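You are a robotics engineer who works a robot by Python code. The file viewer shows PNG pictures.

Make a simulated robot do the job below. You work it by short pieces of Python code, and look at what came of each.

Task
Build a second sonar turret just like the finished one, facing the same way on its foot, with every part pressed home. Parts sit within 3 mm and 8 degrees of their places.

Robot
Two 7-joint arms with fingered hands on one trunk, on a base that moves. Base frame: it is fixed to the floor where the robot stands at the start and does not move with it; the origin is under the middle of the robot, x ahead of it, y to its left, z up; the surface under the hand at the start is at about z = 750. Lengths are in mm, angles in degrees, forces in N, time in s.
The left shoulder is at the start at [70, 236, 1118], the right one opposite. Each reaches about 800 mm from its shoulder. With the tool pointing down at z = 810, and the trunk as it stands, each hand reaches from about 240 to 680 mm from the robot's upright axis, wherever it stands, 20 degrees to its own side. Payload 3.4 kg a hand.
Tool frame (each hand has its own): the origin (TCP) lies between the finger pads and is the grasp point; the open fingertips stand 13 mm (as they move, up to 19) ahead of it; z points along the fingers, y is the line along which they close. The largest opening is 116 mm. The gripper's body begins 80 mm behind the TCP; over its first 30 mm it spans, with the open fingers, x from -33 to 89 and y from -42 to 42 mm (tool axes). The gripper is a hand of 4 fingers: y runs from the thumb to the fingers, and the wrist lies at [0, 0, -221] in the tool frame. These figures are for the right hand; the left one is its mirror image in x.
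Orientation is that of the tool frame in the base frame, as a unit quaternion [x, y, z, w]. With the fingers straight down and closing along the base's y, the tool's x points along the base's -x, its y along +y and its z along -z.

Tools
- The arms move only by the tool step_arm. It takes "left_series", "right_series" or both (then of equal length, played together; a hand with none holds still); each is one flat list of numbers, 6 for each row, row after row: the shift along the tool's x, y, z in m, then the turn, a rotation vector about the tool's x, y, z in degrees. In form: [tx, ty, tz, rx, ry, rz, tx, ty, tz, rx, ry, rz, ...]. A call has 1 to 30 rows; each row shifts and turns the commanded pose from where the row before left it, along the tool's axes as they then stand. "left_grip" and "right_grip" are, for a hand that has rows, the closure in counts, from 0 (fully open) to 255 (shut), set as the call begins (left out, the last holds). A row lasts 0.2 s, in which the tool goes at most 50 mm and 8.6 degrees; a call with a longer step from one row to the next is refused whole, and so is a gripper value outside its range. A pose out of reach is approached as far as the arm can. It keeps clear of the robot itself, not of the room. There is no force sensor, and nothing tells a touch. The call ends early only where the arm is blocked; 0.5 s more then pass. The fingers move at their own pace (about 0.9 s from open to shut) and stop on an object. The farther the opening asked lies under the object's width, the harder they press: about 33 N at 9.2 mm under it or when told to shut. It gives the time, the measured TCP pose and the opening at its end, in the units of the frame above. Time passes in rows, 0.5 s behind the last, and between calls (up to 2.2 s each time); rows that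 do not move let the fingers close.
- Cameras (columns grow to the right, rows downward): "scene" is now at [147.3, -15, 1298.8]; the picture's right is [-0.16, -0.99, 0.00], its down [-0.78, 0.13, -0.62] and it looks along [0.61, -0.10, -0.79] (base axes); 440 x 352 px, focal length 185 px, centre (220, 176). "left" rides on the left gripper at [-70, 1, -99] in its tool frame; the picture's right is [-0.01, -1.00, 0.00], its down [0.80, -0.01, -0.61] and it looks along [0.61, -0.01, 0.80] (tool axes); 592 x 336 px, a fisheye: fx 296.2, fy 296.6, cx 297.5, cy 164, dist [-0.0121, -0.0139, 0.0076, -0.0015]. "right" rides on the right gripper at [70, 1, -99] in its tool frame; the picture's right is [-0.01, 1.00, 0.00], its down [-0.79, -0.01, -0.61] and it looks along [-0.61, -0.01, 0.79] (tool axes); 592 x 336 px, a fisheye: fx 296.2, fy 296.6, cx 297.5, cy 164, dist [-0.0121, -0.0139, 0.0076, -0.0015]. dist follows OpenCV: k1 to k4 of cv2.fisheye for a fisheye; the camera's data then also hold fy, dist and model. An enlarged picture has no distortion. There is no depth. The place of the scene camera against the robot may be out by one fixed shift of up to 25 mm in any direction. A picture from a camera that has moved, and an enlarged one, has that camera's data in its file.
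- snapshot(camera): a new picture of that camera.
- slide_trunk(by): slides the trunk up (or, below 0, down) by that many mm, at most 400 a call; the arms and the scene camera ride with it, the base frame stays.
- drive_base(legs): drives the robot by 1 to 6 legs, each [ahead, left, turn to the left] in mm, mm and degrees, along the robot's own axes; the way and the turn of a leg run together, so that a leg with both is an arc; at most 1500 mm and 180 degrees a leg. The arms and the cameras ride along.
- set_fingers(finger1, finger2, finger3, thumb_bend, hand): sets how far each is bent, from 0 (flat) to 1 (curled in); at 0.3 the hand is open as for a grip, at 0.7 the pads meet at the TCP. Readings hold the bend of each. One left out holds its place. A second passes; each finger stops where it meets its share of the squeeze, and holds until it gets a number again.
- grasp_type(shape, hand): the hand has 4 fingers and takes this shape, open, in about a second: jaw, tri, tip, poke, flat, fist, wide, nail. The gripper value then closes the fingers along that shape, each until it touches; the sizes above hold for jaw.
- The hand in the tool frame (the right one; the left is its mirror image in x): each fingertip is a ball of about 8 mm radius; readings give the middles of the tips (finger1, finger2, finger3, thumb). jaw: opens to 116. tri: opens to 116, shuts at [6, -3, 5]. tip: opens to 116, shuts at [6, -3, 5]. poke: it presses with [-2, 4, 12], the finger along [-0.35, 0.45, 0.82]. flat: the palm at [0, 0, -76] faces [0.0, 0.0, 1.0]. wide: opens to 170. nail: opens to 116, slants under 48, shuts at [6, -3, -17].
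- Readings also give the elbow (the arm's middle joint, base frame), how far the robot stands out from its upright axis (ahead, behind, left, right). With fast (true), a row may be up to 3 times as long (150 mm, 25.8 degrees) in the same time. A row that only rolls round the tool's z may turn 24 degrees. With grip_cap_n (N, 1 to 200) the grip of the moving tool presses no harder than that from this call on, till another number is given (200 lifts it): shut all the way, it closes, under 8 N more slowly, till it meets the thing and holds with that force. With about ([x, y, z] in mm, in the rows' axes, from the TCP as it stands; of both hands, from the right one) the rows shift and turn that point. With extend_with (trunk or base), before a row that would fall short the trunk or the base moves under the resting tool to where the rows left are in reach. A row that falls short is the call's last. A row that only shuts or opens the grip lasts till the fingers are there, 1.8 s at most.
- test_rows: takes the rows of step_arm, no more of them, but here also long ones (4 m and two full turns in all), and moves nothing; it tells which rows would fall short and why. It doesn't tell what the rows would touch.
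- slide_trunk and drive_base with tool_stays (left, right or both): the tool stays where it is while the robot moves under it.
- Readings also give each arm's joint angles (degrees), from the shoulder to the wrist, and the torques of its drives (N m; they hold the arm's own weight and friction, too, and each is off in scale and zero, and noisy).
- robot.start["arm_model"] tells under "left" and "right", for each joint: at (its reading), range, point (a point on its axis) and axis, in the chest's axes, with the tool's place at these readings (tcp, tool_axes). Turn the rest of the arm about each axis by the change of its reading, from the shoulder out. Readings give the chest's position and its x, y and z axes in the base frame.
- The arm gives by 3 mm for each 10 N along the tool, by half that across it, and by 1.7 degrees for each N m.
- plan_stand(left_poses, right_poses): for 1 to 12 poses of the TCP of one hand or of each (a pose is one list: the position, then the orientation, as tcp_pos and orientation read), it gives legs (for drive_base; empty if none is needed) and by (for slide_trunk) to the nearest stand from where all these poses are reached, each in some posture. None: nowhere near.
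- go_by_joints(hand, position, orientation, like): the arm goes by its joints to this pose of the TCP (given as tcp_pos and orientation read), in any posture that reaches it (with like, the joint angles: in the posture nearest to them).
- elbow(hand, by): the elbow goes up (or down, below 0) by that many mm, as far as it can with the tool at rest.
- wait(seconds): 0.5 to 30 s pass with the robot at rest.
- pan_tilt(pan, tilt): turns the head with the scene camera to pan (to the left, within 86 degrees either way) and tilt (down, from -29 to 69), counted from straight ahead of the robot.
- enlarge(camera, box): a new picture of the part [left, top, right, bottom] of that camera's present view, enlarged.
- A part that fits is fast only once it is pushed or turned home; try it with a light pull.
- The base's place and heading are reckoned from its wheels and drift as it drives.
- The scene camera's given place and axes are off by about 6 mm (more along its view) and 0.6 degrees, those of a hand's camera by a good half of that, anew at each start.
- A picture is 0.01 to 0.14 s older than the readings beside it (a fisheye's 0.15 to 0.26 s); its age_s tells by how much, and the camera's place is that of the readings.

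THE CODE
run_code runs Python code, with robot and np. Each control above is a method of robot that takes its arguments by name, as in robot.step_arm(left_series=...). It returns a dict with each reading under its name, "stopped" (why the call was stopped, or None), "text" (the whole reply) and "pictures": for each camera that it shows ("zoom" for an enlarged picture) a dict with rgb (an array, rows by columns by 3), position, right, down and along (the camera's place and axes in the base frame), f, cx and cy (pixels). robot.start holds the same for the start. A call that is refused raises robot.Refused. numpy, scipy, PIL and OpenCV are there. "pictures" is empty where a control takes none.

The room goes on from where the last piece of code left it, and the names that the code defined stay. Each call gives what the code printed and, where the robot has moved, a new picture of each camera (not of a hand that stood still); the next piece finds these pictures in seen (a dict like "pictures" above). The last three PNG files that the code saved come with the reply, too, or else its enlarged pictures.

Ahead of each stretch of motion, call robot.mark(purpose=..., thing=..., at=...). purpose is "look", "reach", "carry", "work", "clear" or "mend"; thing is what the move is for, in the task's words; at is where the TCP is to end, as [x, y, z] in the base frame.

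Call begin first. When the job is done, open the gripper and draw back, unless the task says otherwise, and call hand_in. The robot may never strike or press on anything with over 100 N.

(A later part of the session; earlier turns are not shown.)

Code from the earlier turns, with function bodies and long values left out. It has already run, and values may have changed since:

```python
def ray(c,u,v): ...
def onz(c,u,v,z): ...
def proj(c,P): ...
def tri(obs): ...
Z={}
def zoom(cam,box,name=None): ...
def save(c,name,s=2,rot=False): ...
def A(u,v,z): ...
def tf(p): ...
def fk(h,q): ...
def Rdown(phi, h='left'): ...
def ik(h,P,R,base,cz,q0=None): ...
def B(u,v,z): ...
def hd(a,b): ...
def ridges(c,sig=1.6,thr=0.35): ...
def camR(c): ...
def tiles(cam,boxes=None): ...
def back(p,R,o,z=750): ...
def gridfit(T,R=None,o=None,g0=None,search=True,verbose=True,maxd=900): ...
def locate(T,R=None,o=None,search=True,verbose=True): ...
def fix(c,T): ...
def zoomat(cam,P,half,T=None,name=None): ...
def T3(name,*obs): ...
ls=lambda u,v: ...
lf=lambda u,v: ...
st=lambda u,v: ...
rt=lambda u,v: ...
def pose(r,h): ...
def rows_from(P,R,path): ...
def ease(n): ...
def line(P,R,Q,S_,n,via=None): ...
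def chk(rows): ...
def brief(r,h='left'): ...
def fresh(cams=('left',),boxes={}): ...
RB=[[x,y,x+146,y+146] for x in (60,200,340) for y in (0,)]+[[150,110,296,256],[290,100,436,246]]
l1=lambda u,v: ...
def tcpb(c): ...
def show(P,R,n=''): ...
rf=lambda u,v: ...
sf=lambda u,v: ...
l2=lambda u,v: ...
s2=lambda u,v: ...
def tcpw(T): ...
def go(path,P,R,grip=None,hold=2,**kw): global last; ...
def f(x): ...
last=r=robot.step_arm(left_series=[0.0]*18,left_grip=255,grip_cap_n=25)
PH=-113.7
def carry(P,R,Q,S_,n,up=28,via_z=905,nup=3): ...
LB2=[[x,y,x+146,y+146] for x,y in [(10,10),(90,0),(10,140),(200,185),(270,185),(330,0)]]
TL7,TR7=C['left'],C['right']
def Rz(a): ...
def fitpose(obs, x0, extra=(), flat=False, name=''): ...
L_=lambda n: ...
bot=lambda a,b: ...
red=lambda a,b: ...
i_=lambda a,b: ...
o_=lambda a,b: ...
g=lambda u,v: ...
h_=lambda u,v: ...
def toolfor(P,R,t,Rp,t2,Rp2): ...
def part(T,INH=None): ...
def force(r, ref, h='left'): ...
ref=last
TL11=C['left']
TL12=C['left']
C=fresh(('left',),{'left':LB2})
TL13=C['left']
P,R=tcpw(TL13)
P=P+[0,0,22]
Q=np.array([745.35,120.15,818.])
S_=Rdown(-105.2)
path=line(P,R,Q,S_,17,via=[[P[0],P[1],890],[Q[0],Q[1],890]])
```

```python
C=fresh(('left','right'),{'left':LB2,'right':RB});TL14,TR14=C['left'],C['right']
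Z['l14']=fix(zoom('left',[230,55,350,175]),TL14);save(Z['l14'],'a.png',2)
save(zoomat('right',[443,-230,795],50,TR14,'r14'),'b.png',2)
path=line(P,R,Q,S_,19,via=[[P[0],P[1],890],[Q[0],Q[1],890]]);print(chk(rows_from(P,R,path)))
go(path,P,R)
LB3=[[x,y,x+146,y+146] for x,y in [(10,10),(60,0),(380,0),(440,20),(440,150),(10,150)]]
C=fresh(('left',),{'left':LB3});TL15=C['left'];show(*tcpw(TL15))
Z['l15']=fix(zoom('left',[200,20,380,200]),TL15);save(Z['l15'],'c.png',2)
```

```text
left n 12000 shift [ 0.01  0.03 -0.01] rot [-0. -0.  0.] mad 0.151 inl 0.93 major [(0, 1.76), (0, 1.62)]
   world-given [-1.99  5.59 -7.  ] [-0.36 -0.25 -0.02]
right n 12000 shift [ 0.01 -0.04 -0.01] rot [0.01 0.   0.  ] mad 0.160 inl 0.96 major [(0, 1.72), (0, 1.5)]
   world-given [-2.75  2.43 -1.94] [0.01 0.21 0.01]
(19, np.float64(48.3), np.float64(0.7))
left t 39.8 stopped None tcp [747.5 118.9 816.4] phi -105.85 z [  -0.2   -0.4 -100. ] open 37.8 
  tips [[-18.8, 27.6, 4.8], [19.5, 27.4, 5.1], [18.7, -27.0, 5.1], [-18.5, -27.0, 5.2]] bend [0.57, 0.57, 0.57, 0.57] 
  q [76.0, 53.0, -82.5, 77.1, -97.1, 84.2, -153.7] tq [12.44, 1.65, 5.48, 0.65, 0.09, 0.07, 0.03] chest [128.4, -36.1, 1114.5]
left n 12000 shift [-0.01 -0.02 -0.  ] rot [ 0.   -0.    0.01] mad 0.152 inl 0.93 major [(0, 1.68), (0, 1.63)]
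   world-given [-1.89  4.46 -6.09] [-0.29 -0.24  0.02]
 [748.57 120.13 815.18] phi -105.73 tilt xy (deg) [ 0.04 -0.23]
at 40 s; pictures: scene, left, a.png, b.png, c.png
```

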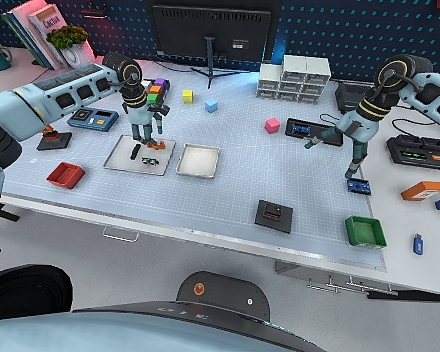

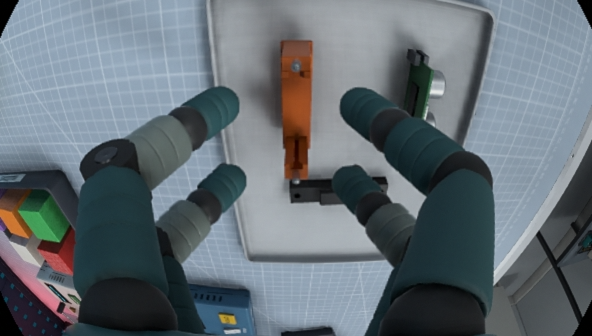

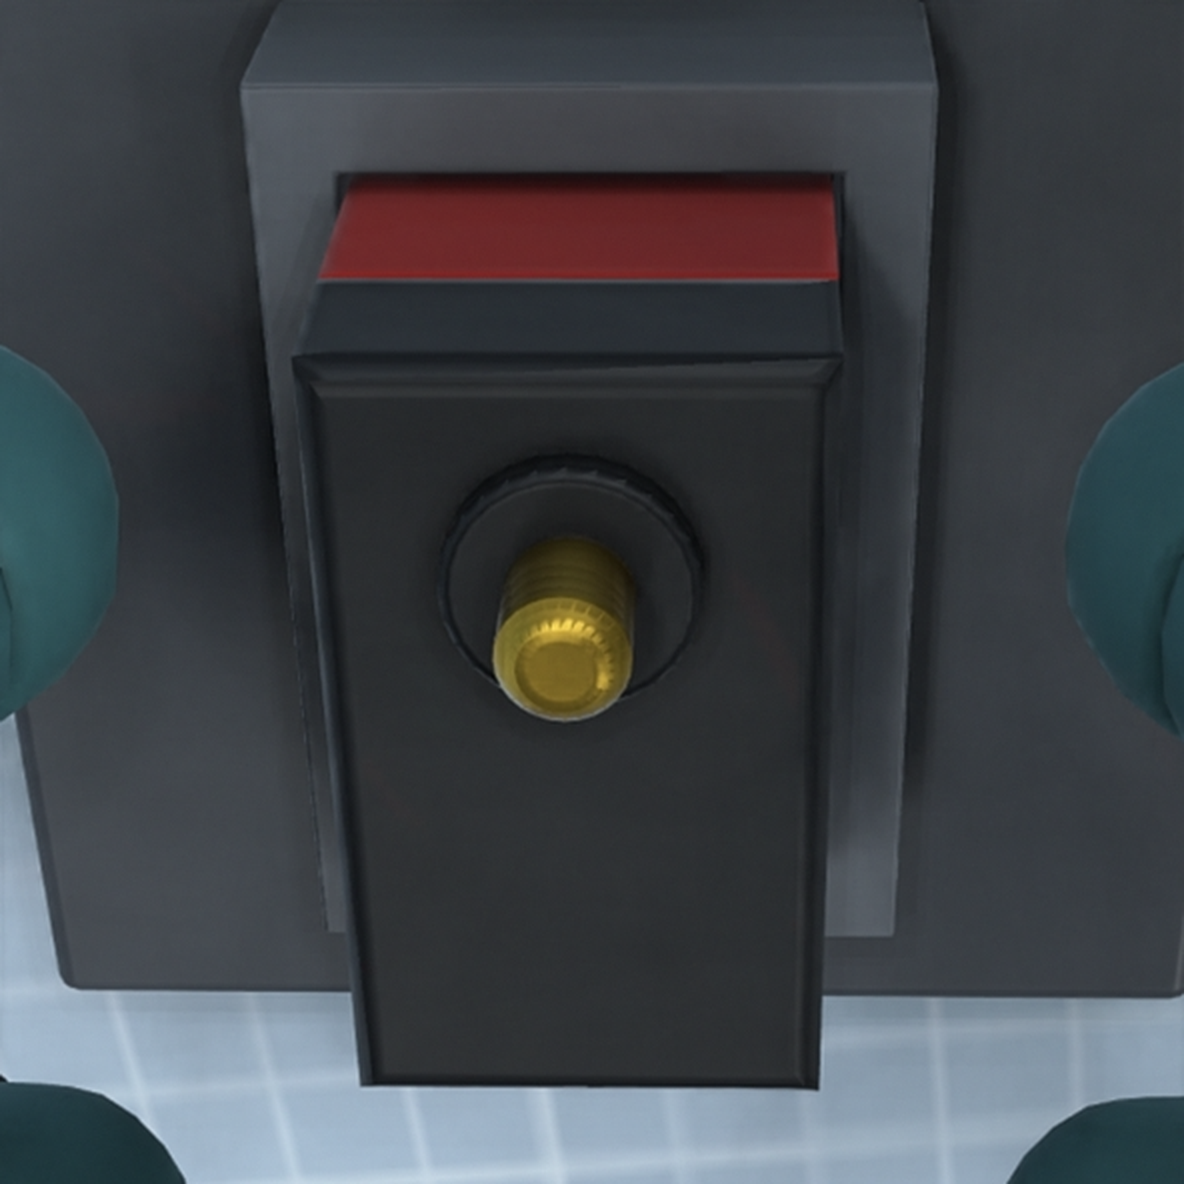

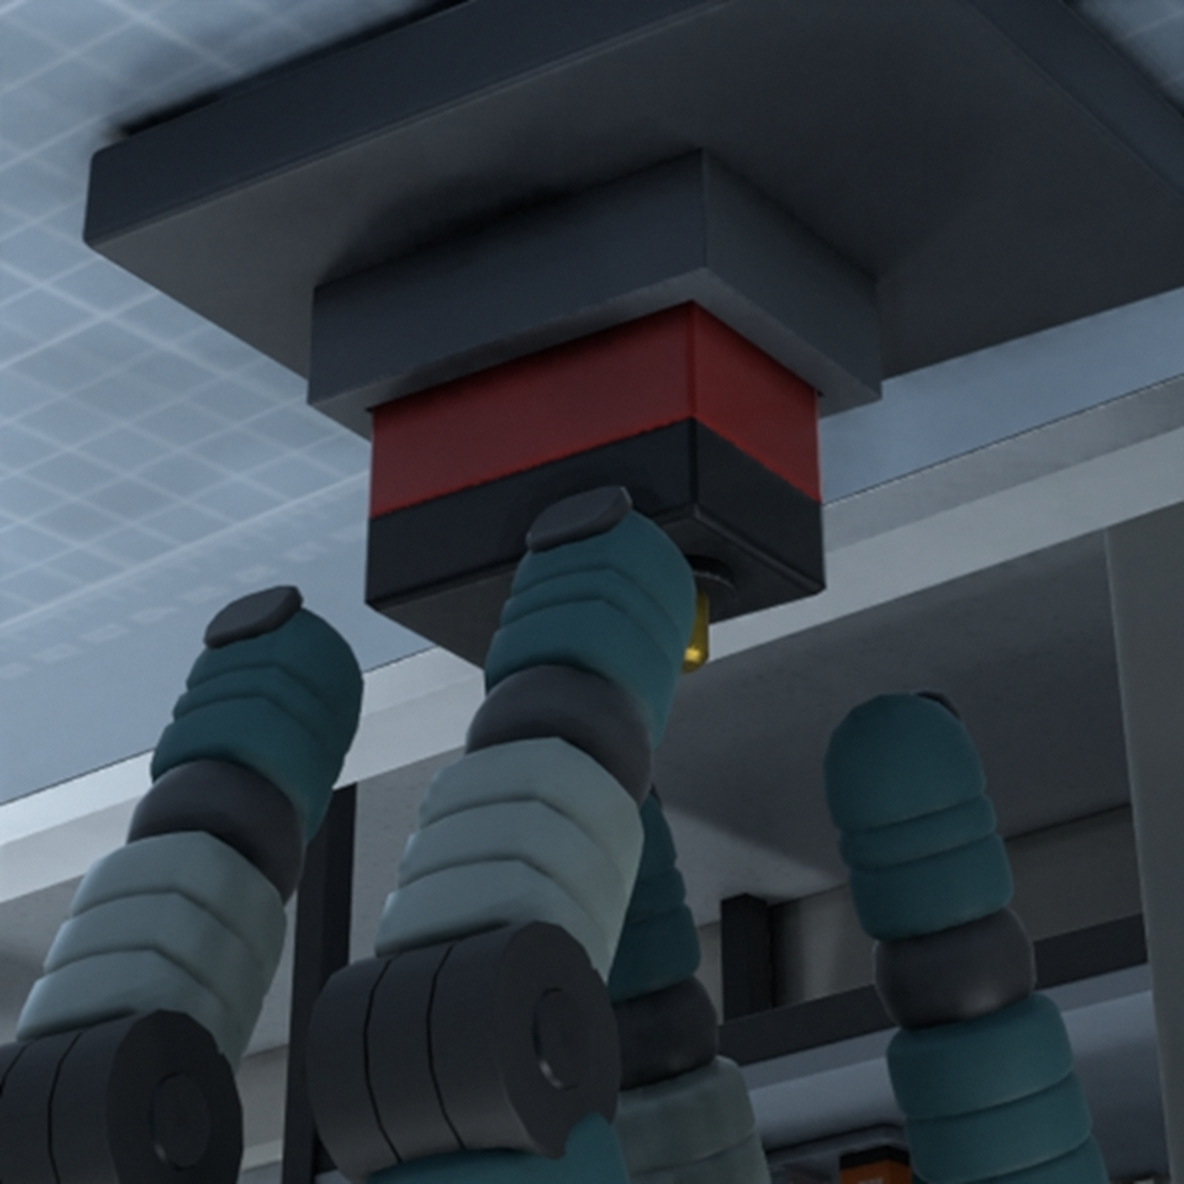

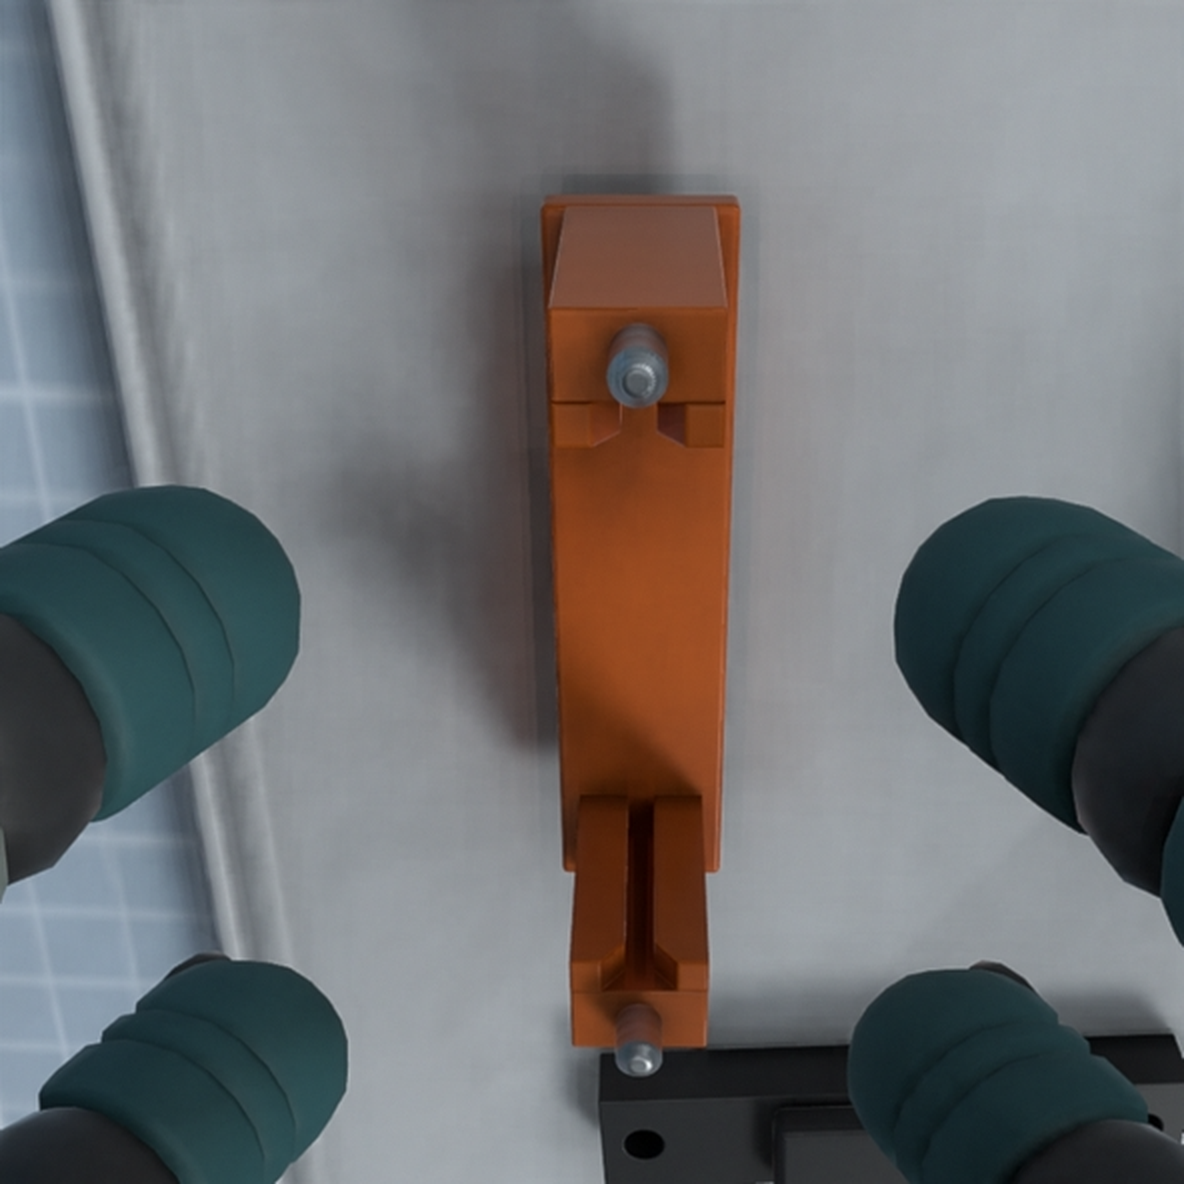

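```python
l,l0=L_('l15'),L_('l0_fork')
pin=lambda a:(lambda e:(e[0]*a,0,e[1]));po=lambda a,b:(lambda e:(e[2]*a,e[4]*b,e[5]));pi_=lambda a,b:(lambda e:(e[3]*a,e[4]*b,e[5]));pl_=lambda a,b:(lambda e:(e[6]*a,e[7]*b,12.0))
obs=[l(637,381,pin(1)),l(640,1064,pin(-1)),l(548,307,po(1,1)),l(728,308,po(1,-1)),l(552,446,pi_(1,1)),l(724,446,pi_(1,-1)),l(571,962,pi_(-1,1)),l(707,963,pi_(-1,-1)),l(572,1046,po(-1,1)),l(707,1046,po(-1,-1)),
l(541,206,pl_(1,1)),l(741,207,pl_(1,-1)),l(562,870,pl_(-1,1)),l(720,871,pl_(-1,-1)),
l0(192,437,pin(-1)),l0(819,406,pin(1)),l0(212,488,po(-1,-1)),l0(166,354,po(-1,1)),l0(306,483,pi_(-1,-1)),l0(268,349,pi_(-1,1)),l0(881,459,po(1,-1)),l0(853,322,po(1,1)),l0(782,463,pi_(1,-1)),l0(751,326,pi_(1,1)),l0(922,234,pl_(1,1)),l0(951,404,pl_(1,-1)),l0(283,266,pl_(-1,1))]
fk0,fkR=fitpose(obs,[745,120,754,-105],[29,45,31.5,22.3,6,40,32,8],flat=True,name='fork')
for u,v,z in [(630,796,766),(654,796,766),(620,402,794),(552,402,794),(591,446,794),(687,446,794),(607,375,797),(668,375,797)]: print(fkR.T@(onz(Z['l15'],u/2,v/2,z)-fk0))
l,r_=L_('l14'),L_('r14')
obs=[l(292,357,(20,12,35.2)),l(845,357,(20,-12,35.2)),l(359,1087,(-20,12,35.2)),l(820,1091,(-20,-12,35.2)),l(560,675,lambda e:(e[0],0,e[1])),r_(365,602,(-20,12,35.2)),r_(694,508,(20,12,35.2)),r_(826,587,(20,-12,35.2))]
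sv,svR=fitpose(obs,[443,-230,764,PH],[10,44.5],flat=True,name='servo')
C=fresh(('right',),{'right':RB});TR15=C['right']
save(zoomat('right',[440,-238,800],35,TR15,'r15'),'a.png',2)
```

```text
fork pos [745.55 119.89 753.81] yaw -105.29 up xy(deg) [0. 0.] extra [29.01 45.73 31.9  22.55  5.93 39.9  31.81  7.93] 
   err [0.03 0.1  0.13 0.11 0.1  0.08 0.09 0.13 0.06 0.09 0.03 0.09 0.13 0.11 0.04 0.21 0.05 0.07 0.31 0.22 0.12 0.04 0.13 0.04 0.29 0.25 0.17]
[-22.86   1.09  12.19]
[-22.86  -1.28  12.19]
[25.77  1.24 40.19]
[25.76  5.91 40.19]
[22.68  3.29 40.19]
[22.7  -3.41 40.19]
[28.59  2.03 43.19]
[28.6  -2.01 43.19]
servo pos [ 443.57 -230.28  764.16] yaw -113.80 up xy(deg) [0. 0.] extra [10.41 45.98] 
   err [0.03 0.08 0.08 0.03 0.   0.12 0.5  0.2 ]
right n 12000 shift [ 0.01 -0.04  0.05] rot [-0.   -0.    0.01] mad 0.166 inl 0.95 major [(0, 1.68), (0, 1.56)]
   world-given [-2.44  3.11 -3.36] [0.03 0.15 0.05]
at 40 s; pictures: a.png
```

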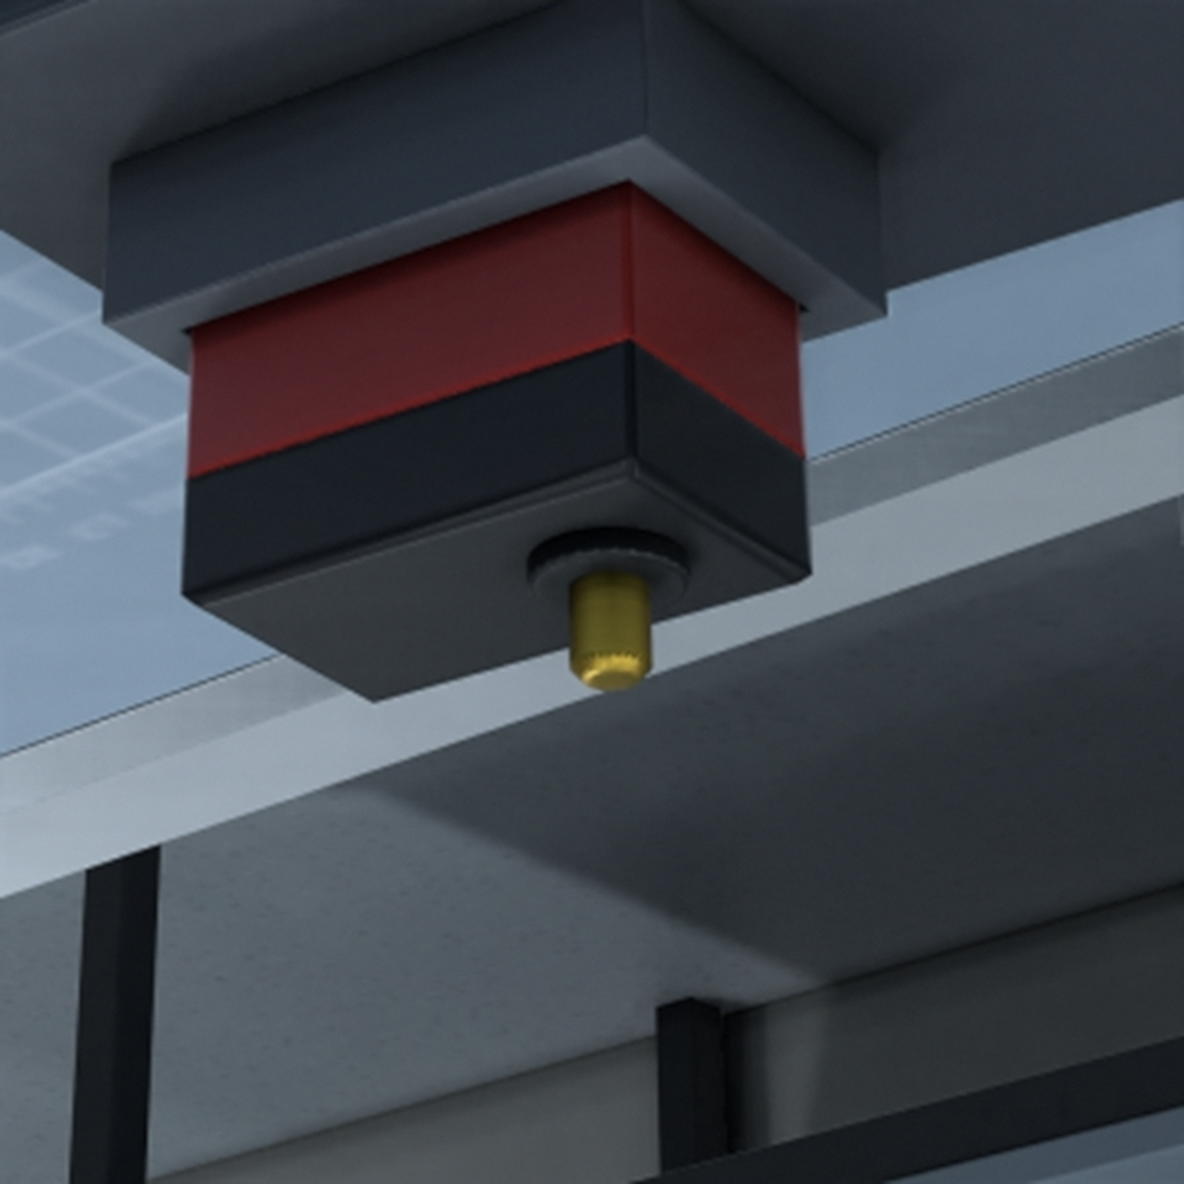

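```python
SHAFT=T3('shaft top',('l14',2,560,675),('r15',2,611,680))
P,R=tcpw(TL15)
Q=np.array([fk0[0],fk0[1],773.]);S_=Rdown(-105.3)
robot.mark(purpose='reach',thing='fork',at=[745,120,770])
go(line(P,R,Q,S_,6),P,R,grip=185)
C=fresh(('left','scene'),{'left':LB3});TL16,TS16=C['left'],C['scene'];show(*tcpw(TL16));P,R=tcpw(TL16);print('fork in tool',R.T@(fk0-P))
Z['l16']=fix(zoom('left',[190,40,390,240]),TL16);save(Z['l16'],'a.png',2)
save(zoomat('scene',[745,120,775],25,TS16,'s16'),'b.png',2.5)
```

```text
shaft top [ 439.59 -239.43  809.24] [0.06 0.06]
left t 41.9 stopped None tcp [744.1 116.2 772.2] phi -105.27 z [  -0.36   -0.52 -100.  ] open 32.6 
  tips [[-18.9, 25.1, 4.8], [19.1, 24.2, 3.8], [18.8, -23.9, 3.5], [-18.8, -24.4, 5.5]] bend [0.59, 0.59, 0.59, 0.59] 
  q [71.8, 51.5, -83.7, 75.0, -98.6, 79.1, -153.3] tq [11.74, 2.6, 5.75, 1.39, 0.07, -0.05, 0.05] chest [128.4, -36.1, 1114.5]
left n 12000 shift [ 0.  0. -0.] rot [ 0. -0.  0.] mad 0.145 inl 0.92 major [(0, 1.74), (0, 1.56)]
   world-given [-2.03  4.13 -6.53] [-0.32 -0.21  0.06]
scene n 12000 shift [0.02 0.05 0.03] rot [-0.  0. -0.] mad 0.164 inl 0.91 major [(0, 1.84), (0, 1.63)]
   world-given [ 6.49 -4.05 -3.24] [ 0.36 -0.38 -0.16]
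 [745.86 117.8  772.23] phi -105.22 tilt xy (deg) [-0.01 -0.23]
fork in tool [ 2.02 -0.86 18.41]
at 42 s; pictures: scene, left, a.png, b.png
```

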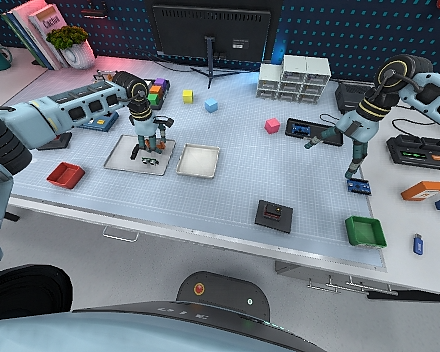

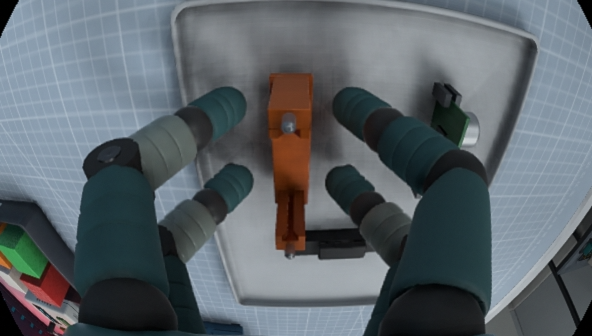

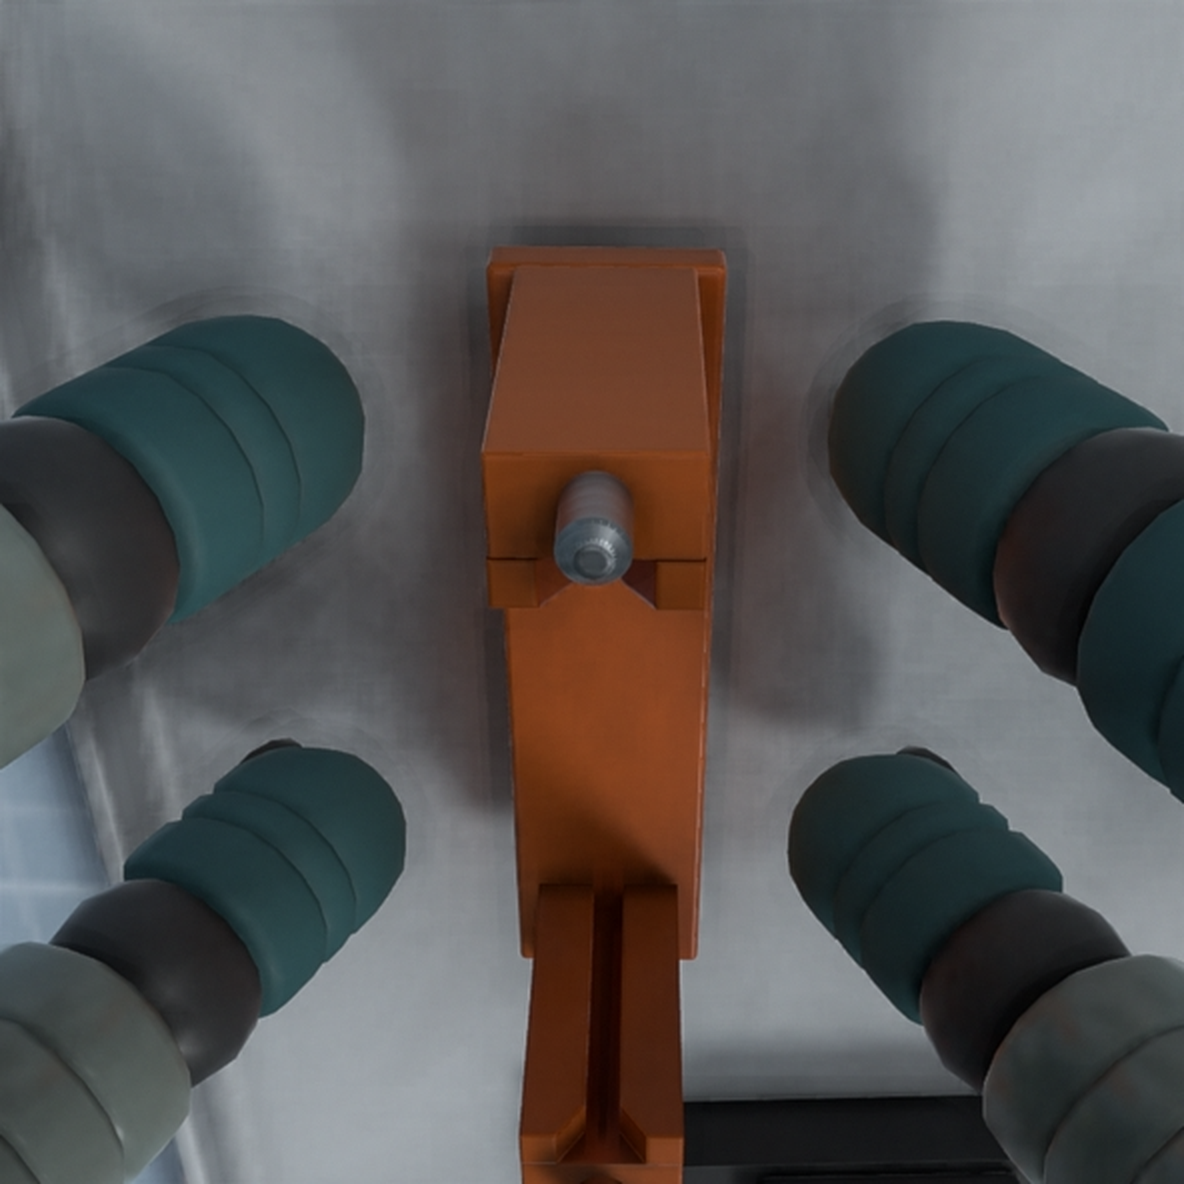

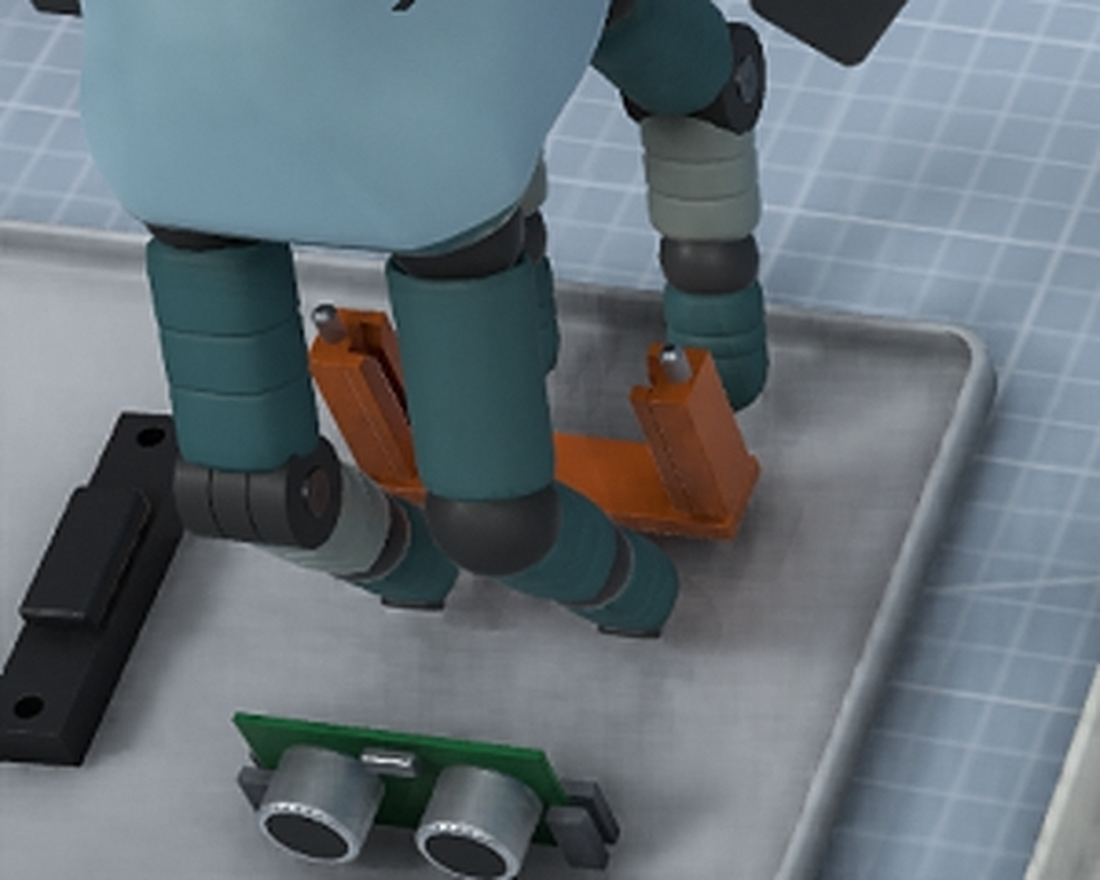

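```python
Q=np.array([fk0[0],fk0[1],768.9])
go(line(P,R,Q,R,2),P,R)
C=fresh(('left',),{'left':LB3});TL17=C['left'];show(*tcpw(TL17));P,R=tcpw(TL17);print('fork in tool',R.T@(fk0-P))
Z['l17']=fix(zoom('left',[190,40,390,240]),TL17);save(Z['l17'],'a.png',2)
```

```text
left t 43.0 stopped None tcp [743.  118.4 770.6] phi -105.27 z [  -0.36   -0.52 -100.  ] open 32.6 
  tips [[-18.9, 25.1, 4.8], [19.1, 24.2, 3.8], [18.8, -23.9, 3.5], [-18.8, -24.4, 5.5]] bend [0.59, 0.59, 0.59, 0.59] 
  q [71.5, 51.7, -83.8, 75.0, -98.7, 78.7, -153.4] tq [11.74, 3.39, 5.49, 1.46, 0.09, 0.02, -0.02] chest [128.4, -36.1, 1114.5]
left n 12000 shift [-0.02  0.01  0.  ] rot [-0. -0.  0.] mad 0.145 inl 0.91 major [(0, 1.74), (0, 1.4)]
   world-given [-1.32  4.17 -5.73] [-0.31 -0.2   0.01]
 [745.32 119.73 768.72] phi -105.20 tilt xy (deg) [-0.03 -0.23]
fork in tool [ 0.28  0.17 14.91]
at 43 s; pictures: scene, left, a.png
```

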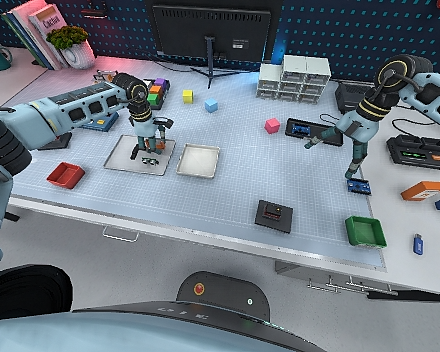

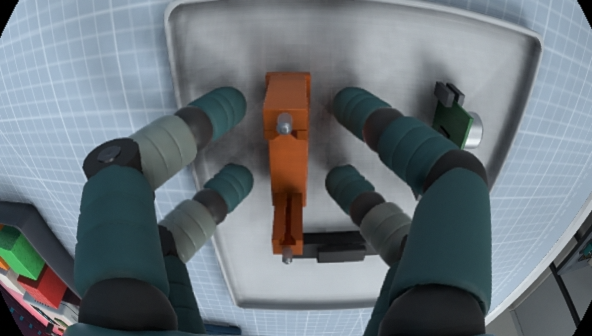

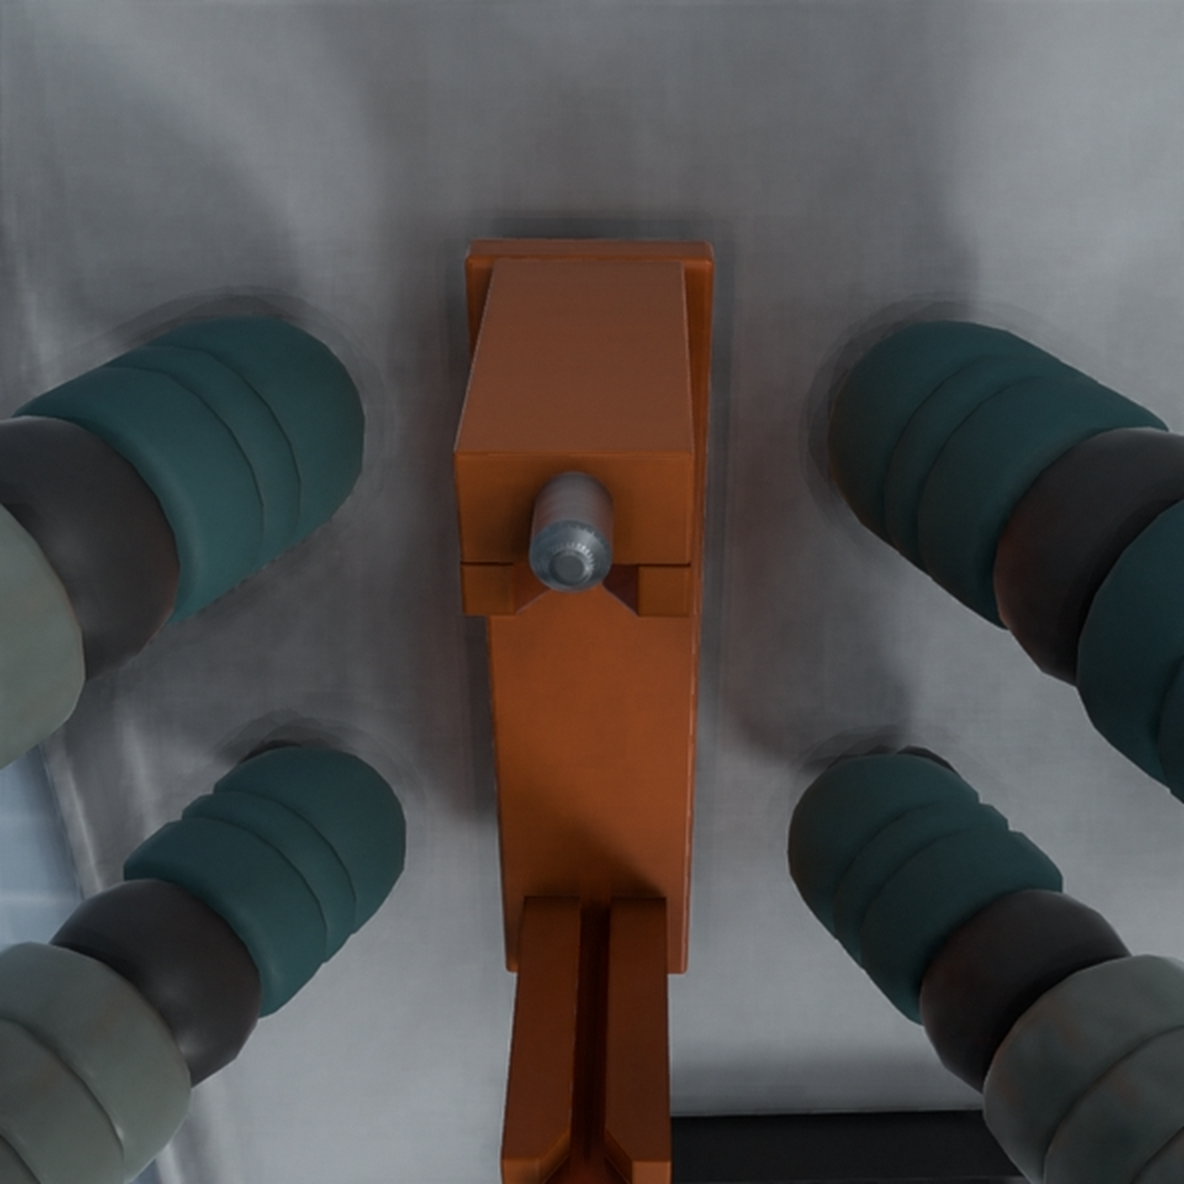

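```python
last=r=robot.step_arm(left_series=[0.0]*6,left_grip=255,grip_cap_n=7);brief(r)
Z['l18']=fix(zoom('left',[190,40,390,240]),TL17);save(Z['l18'],'a.png',2)
save(zoomat('scene',[745,120,775],25,TS16,'s18'),'b.png',2.5)
```

```text
left t 44.4 stopped None tcp [743.  118.5 770.4] phi -105.27 z [  -0.36   -0.52 -100.  ] open 12.4 
  tips [[-19.0, 15.7, 3.8], [19.3, 13.8, 4.6], [19.2, -13.9, 4.8], [-19.0, -12.2, 3.8]] bend [0.65, 0.66, 0.66, 0.67] 
  q [71.4, 51.7, -83.8, 75.0, -98.7, 78.7, -153.4] tq [12.18, 2.6, 5.83, 0.93, 0.07, -0.06, -0.04] chest [128.5, -36.1, 1114.4]
at 44 s; pictures: scene, left, a.png, b.png
```

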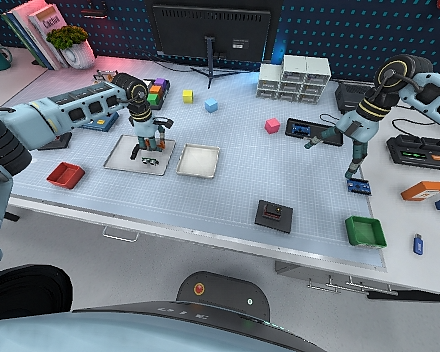

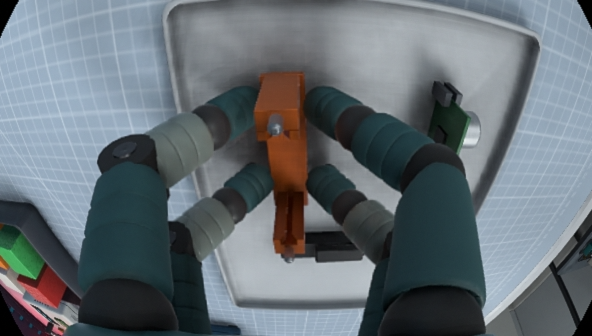

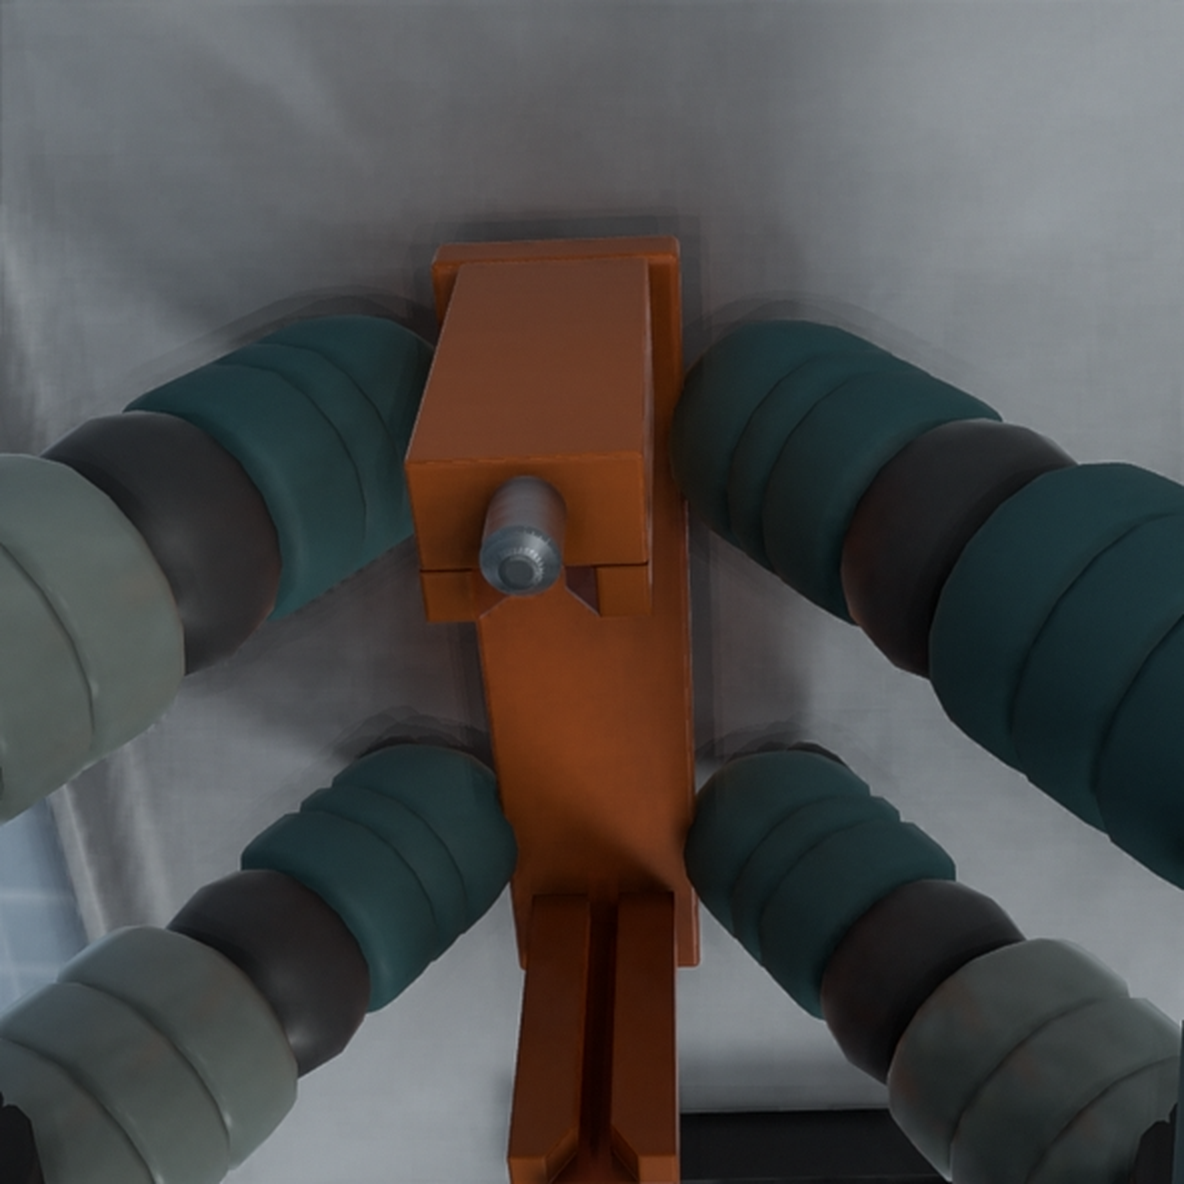

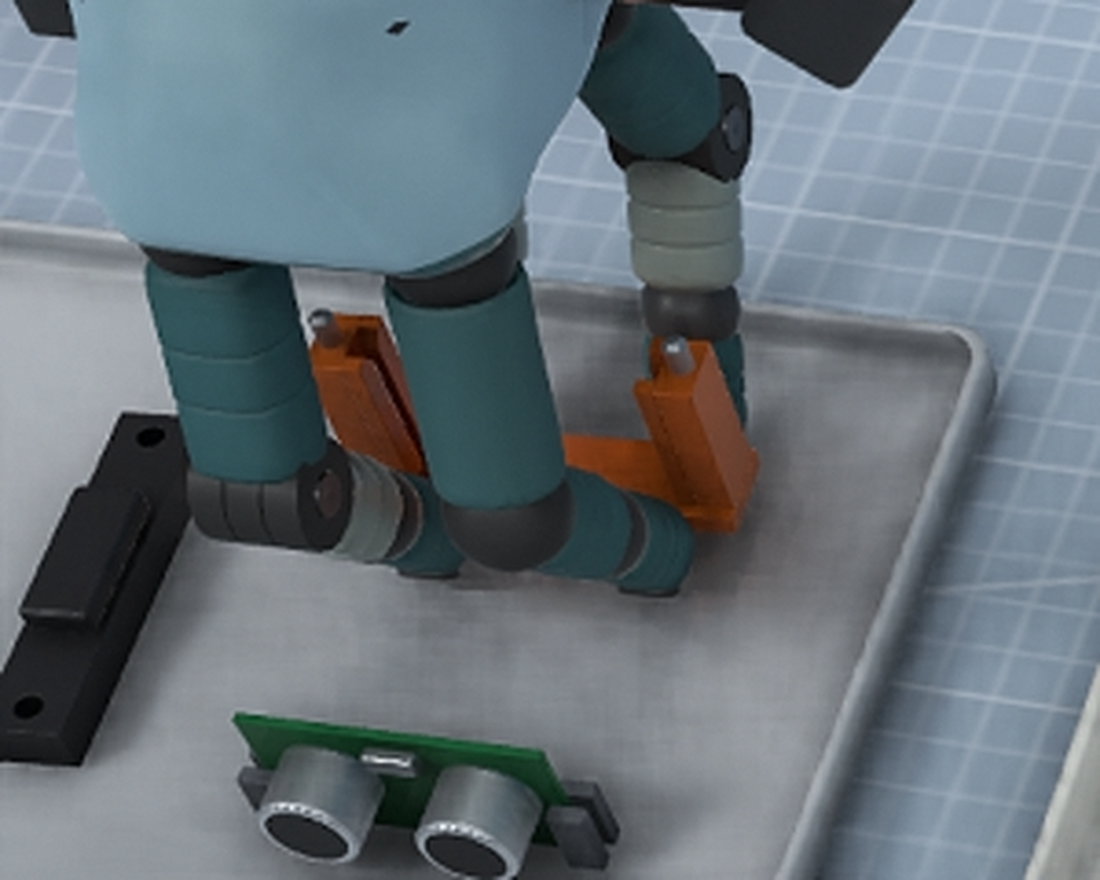

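```python
last=r=robot.step_arm(left_series=[0.0]*12,left_grip=255,grip_cap_n=18);brief(r)
Z['l19']=fix(zoom('left',[190,60,390,270]),TL17);save(Z['l19'],'a.png',2)
```

```text
left t 44.9 stopped None tcp [743.  118.5 770.5] phi -105.27 z [  -0.36   -0.52 -100.  ] open 12.6 
  tips [[-18.9, 14.9, 4.0], [19.3, 12.7, 3.1], [18.8, -13.2, 4.0], [-19.3, -11.5, 4.2]] bend [0.65, 0.67, 0.67, 0.67] 
  q [71.4, 51.7, -83.8, 75.0, -98.7, 78.7, -153.4] tq [12.04, 2.74, 5.38, 0.67, 0.06, -0.01, -0.05] chest [128.5, -36.1, 1114.5]
at 45 s; pictures: scene, a.png
```

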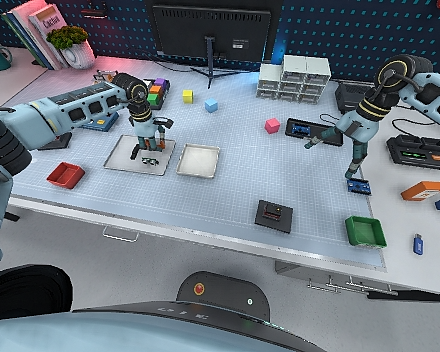

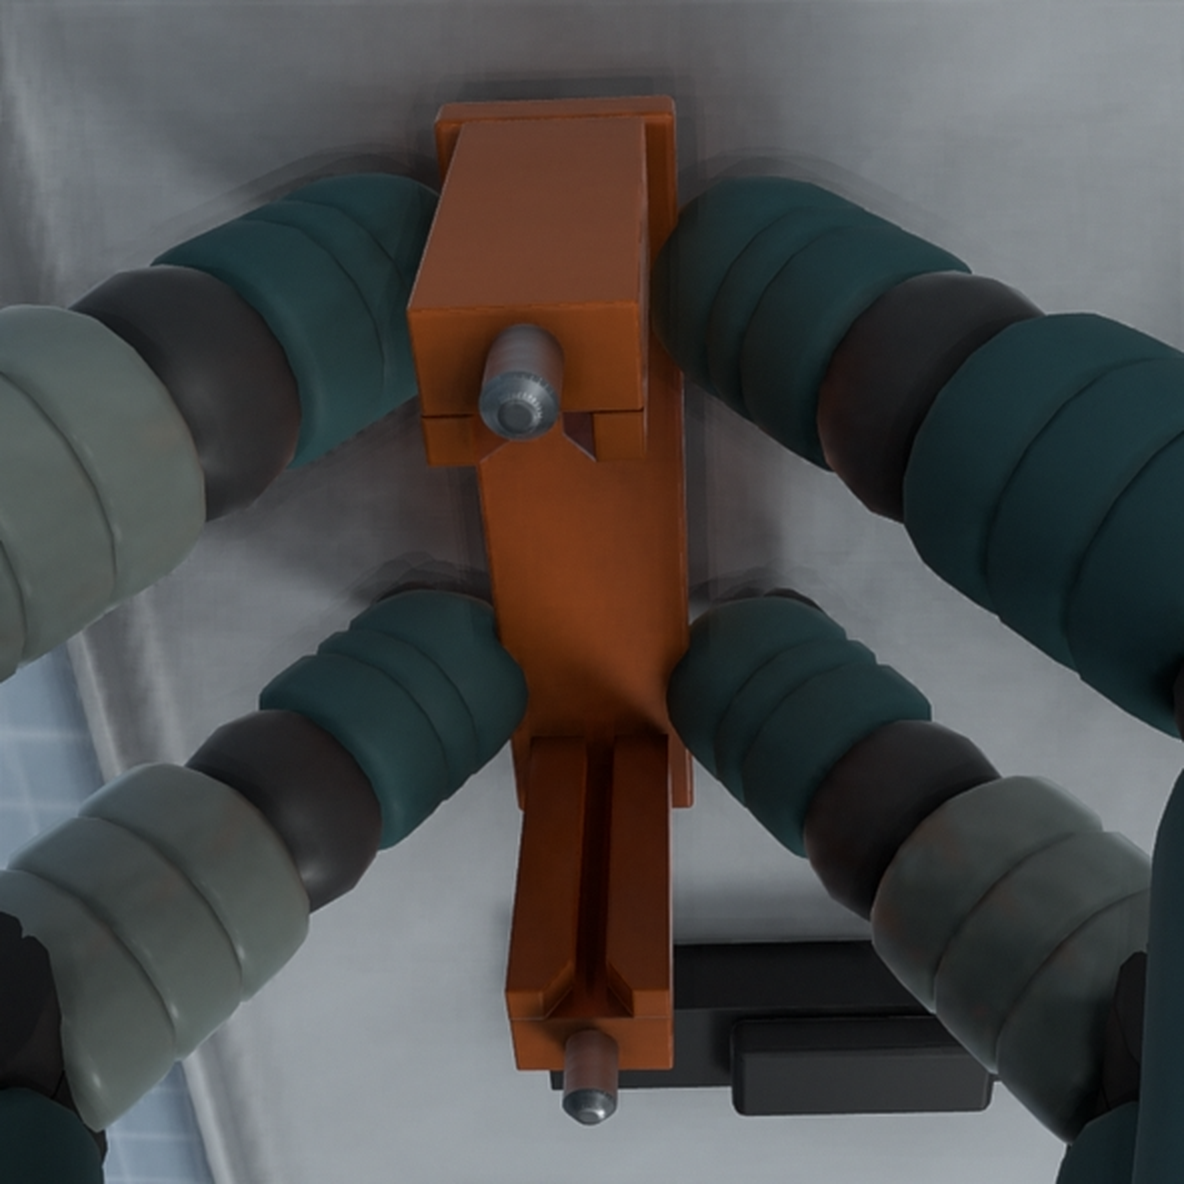

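```python
l=L_('l19')
FP=lambda a:(29*a,0,45.7);FO=lambda a,b:(31.9*a,5.93*b,39.9);FI=lambda a,b:(22.55*a,5.93*b,39.9);FL=lambda a,b:(31.8*a,7.93*b,12.0)
obs=[l(514,416,FP(1)),l(589,1113,FP(-1)),l(408,308,FO(1,1)),l(642,303,FO(1,-1)),l(427,465,FI(1,1)),l(644,459,FI(1,-1)),l(506,992,FI(-1,1)),l(671,991,FI(-1,-1)),l(515,1069,FO(-1,1)),l(672,1068,FO(-1,-1)),l(435,122,FL(1,1)),l(676,112,FL(1,-1)),l(519,808,FL(-1,1)),l(692,806,FL(-1,-1)),l(531,738,(-22.55,5.93,12)),l(668,735,(-22.55,-5.93,12))]
t,Rp=fitpose(obs,[745,120,754,-105],name='fork')
P,R=tcpw(TL17);INH=(R.T@(t-P),R.T@Rp);print(INH[0])
Q,S_=toolfor(P,R,t,Rp,SHAFT+[0,0,11],Rz(-113.75));show(Q,S_)
path=carry(P,R,Q,S_,21,up=25,via_z=885);print(chk(rows_from(P,R,path)))
robot.mark(purpose='carry',thing='fork',at=[float(x) for x in Q])
go(path,P,R)
C=fresh(('left','right'),{'left':LB2,'right':RB});TL20,TR20=C['left'],C['right'];part(TL20)
Z['l20']=fix(zoom('left',[190,60,390,270]),TL20);save(Z['l20'],'a.png',2)
save(zoomat('right',[440,-239,825],50,TR20,'r20'),'b.png',2)
```

```text
fork pos [746.02 119.84 754.28] yaw -102.43 up xy(deg) [ 0.62 -0.32] extra [] 
   err [0.27 0.09 0.1  0.19 0.13 0.06 0.07 0.21 0.19 0.09 0.01 0.13 0.13 0.07 0.42 0.39]
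[ 0.35  0.63 14.43]
 [ 438.75 -239.3   834.67] phi -116.52 tilt xy (deg) [ 0.48 -0.66]
(24, np.float64(44.6), np.float64(0.7))
left t 50.9 stopped None tcp [ 438.8 -241.   835.7] phi -116.56 z [   0.38   -0.23 -100.  ] open 12.7 
  tips [[-18.6, 13.7, 4.4], [19.3, 12.7, 3.1], [18.8, -13.2, 4.0], [-19.3, -11.5, 4.2]] bend [0.66, 0.67, 0.67, 0.67] 
  q [77.2, 0.2, -89.0, 91.7, -103.2, 91.1, -96.9] tq [10.65, -0.86, 6.2, 1.25, 0.04, -0.11, -0.08] chest [128.2, -37.4, 1117.0]
left n 12000 shift [ 0.   -0.01  0.  ] rot [0. 0. 0.] mad 0.149 inl 0.93 major [(0, 1.74), (0, 1.63)]
   world-given [-2.84  3.91 -5.34] [-0.36 -0.11  0.05]
right n 12000 shift [0.02 0.01 0.01] rot [-0.  0. -0.] mad 0.165 inl 0.96 major [(0, 1.68), (0, 1.48)]
   world-given [-2.19  3.29 -4.13] [0.02 0.21 0.06]
part [ 438.65 -239.69  820.57] yaw -113.64 up [ 0.11 -0.48]  tcp [ 437.83 -239.68  835.  ]
at 51 s; pictures: scene, left, a.png, b.png
```

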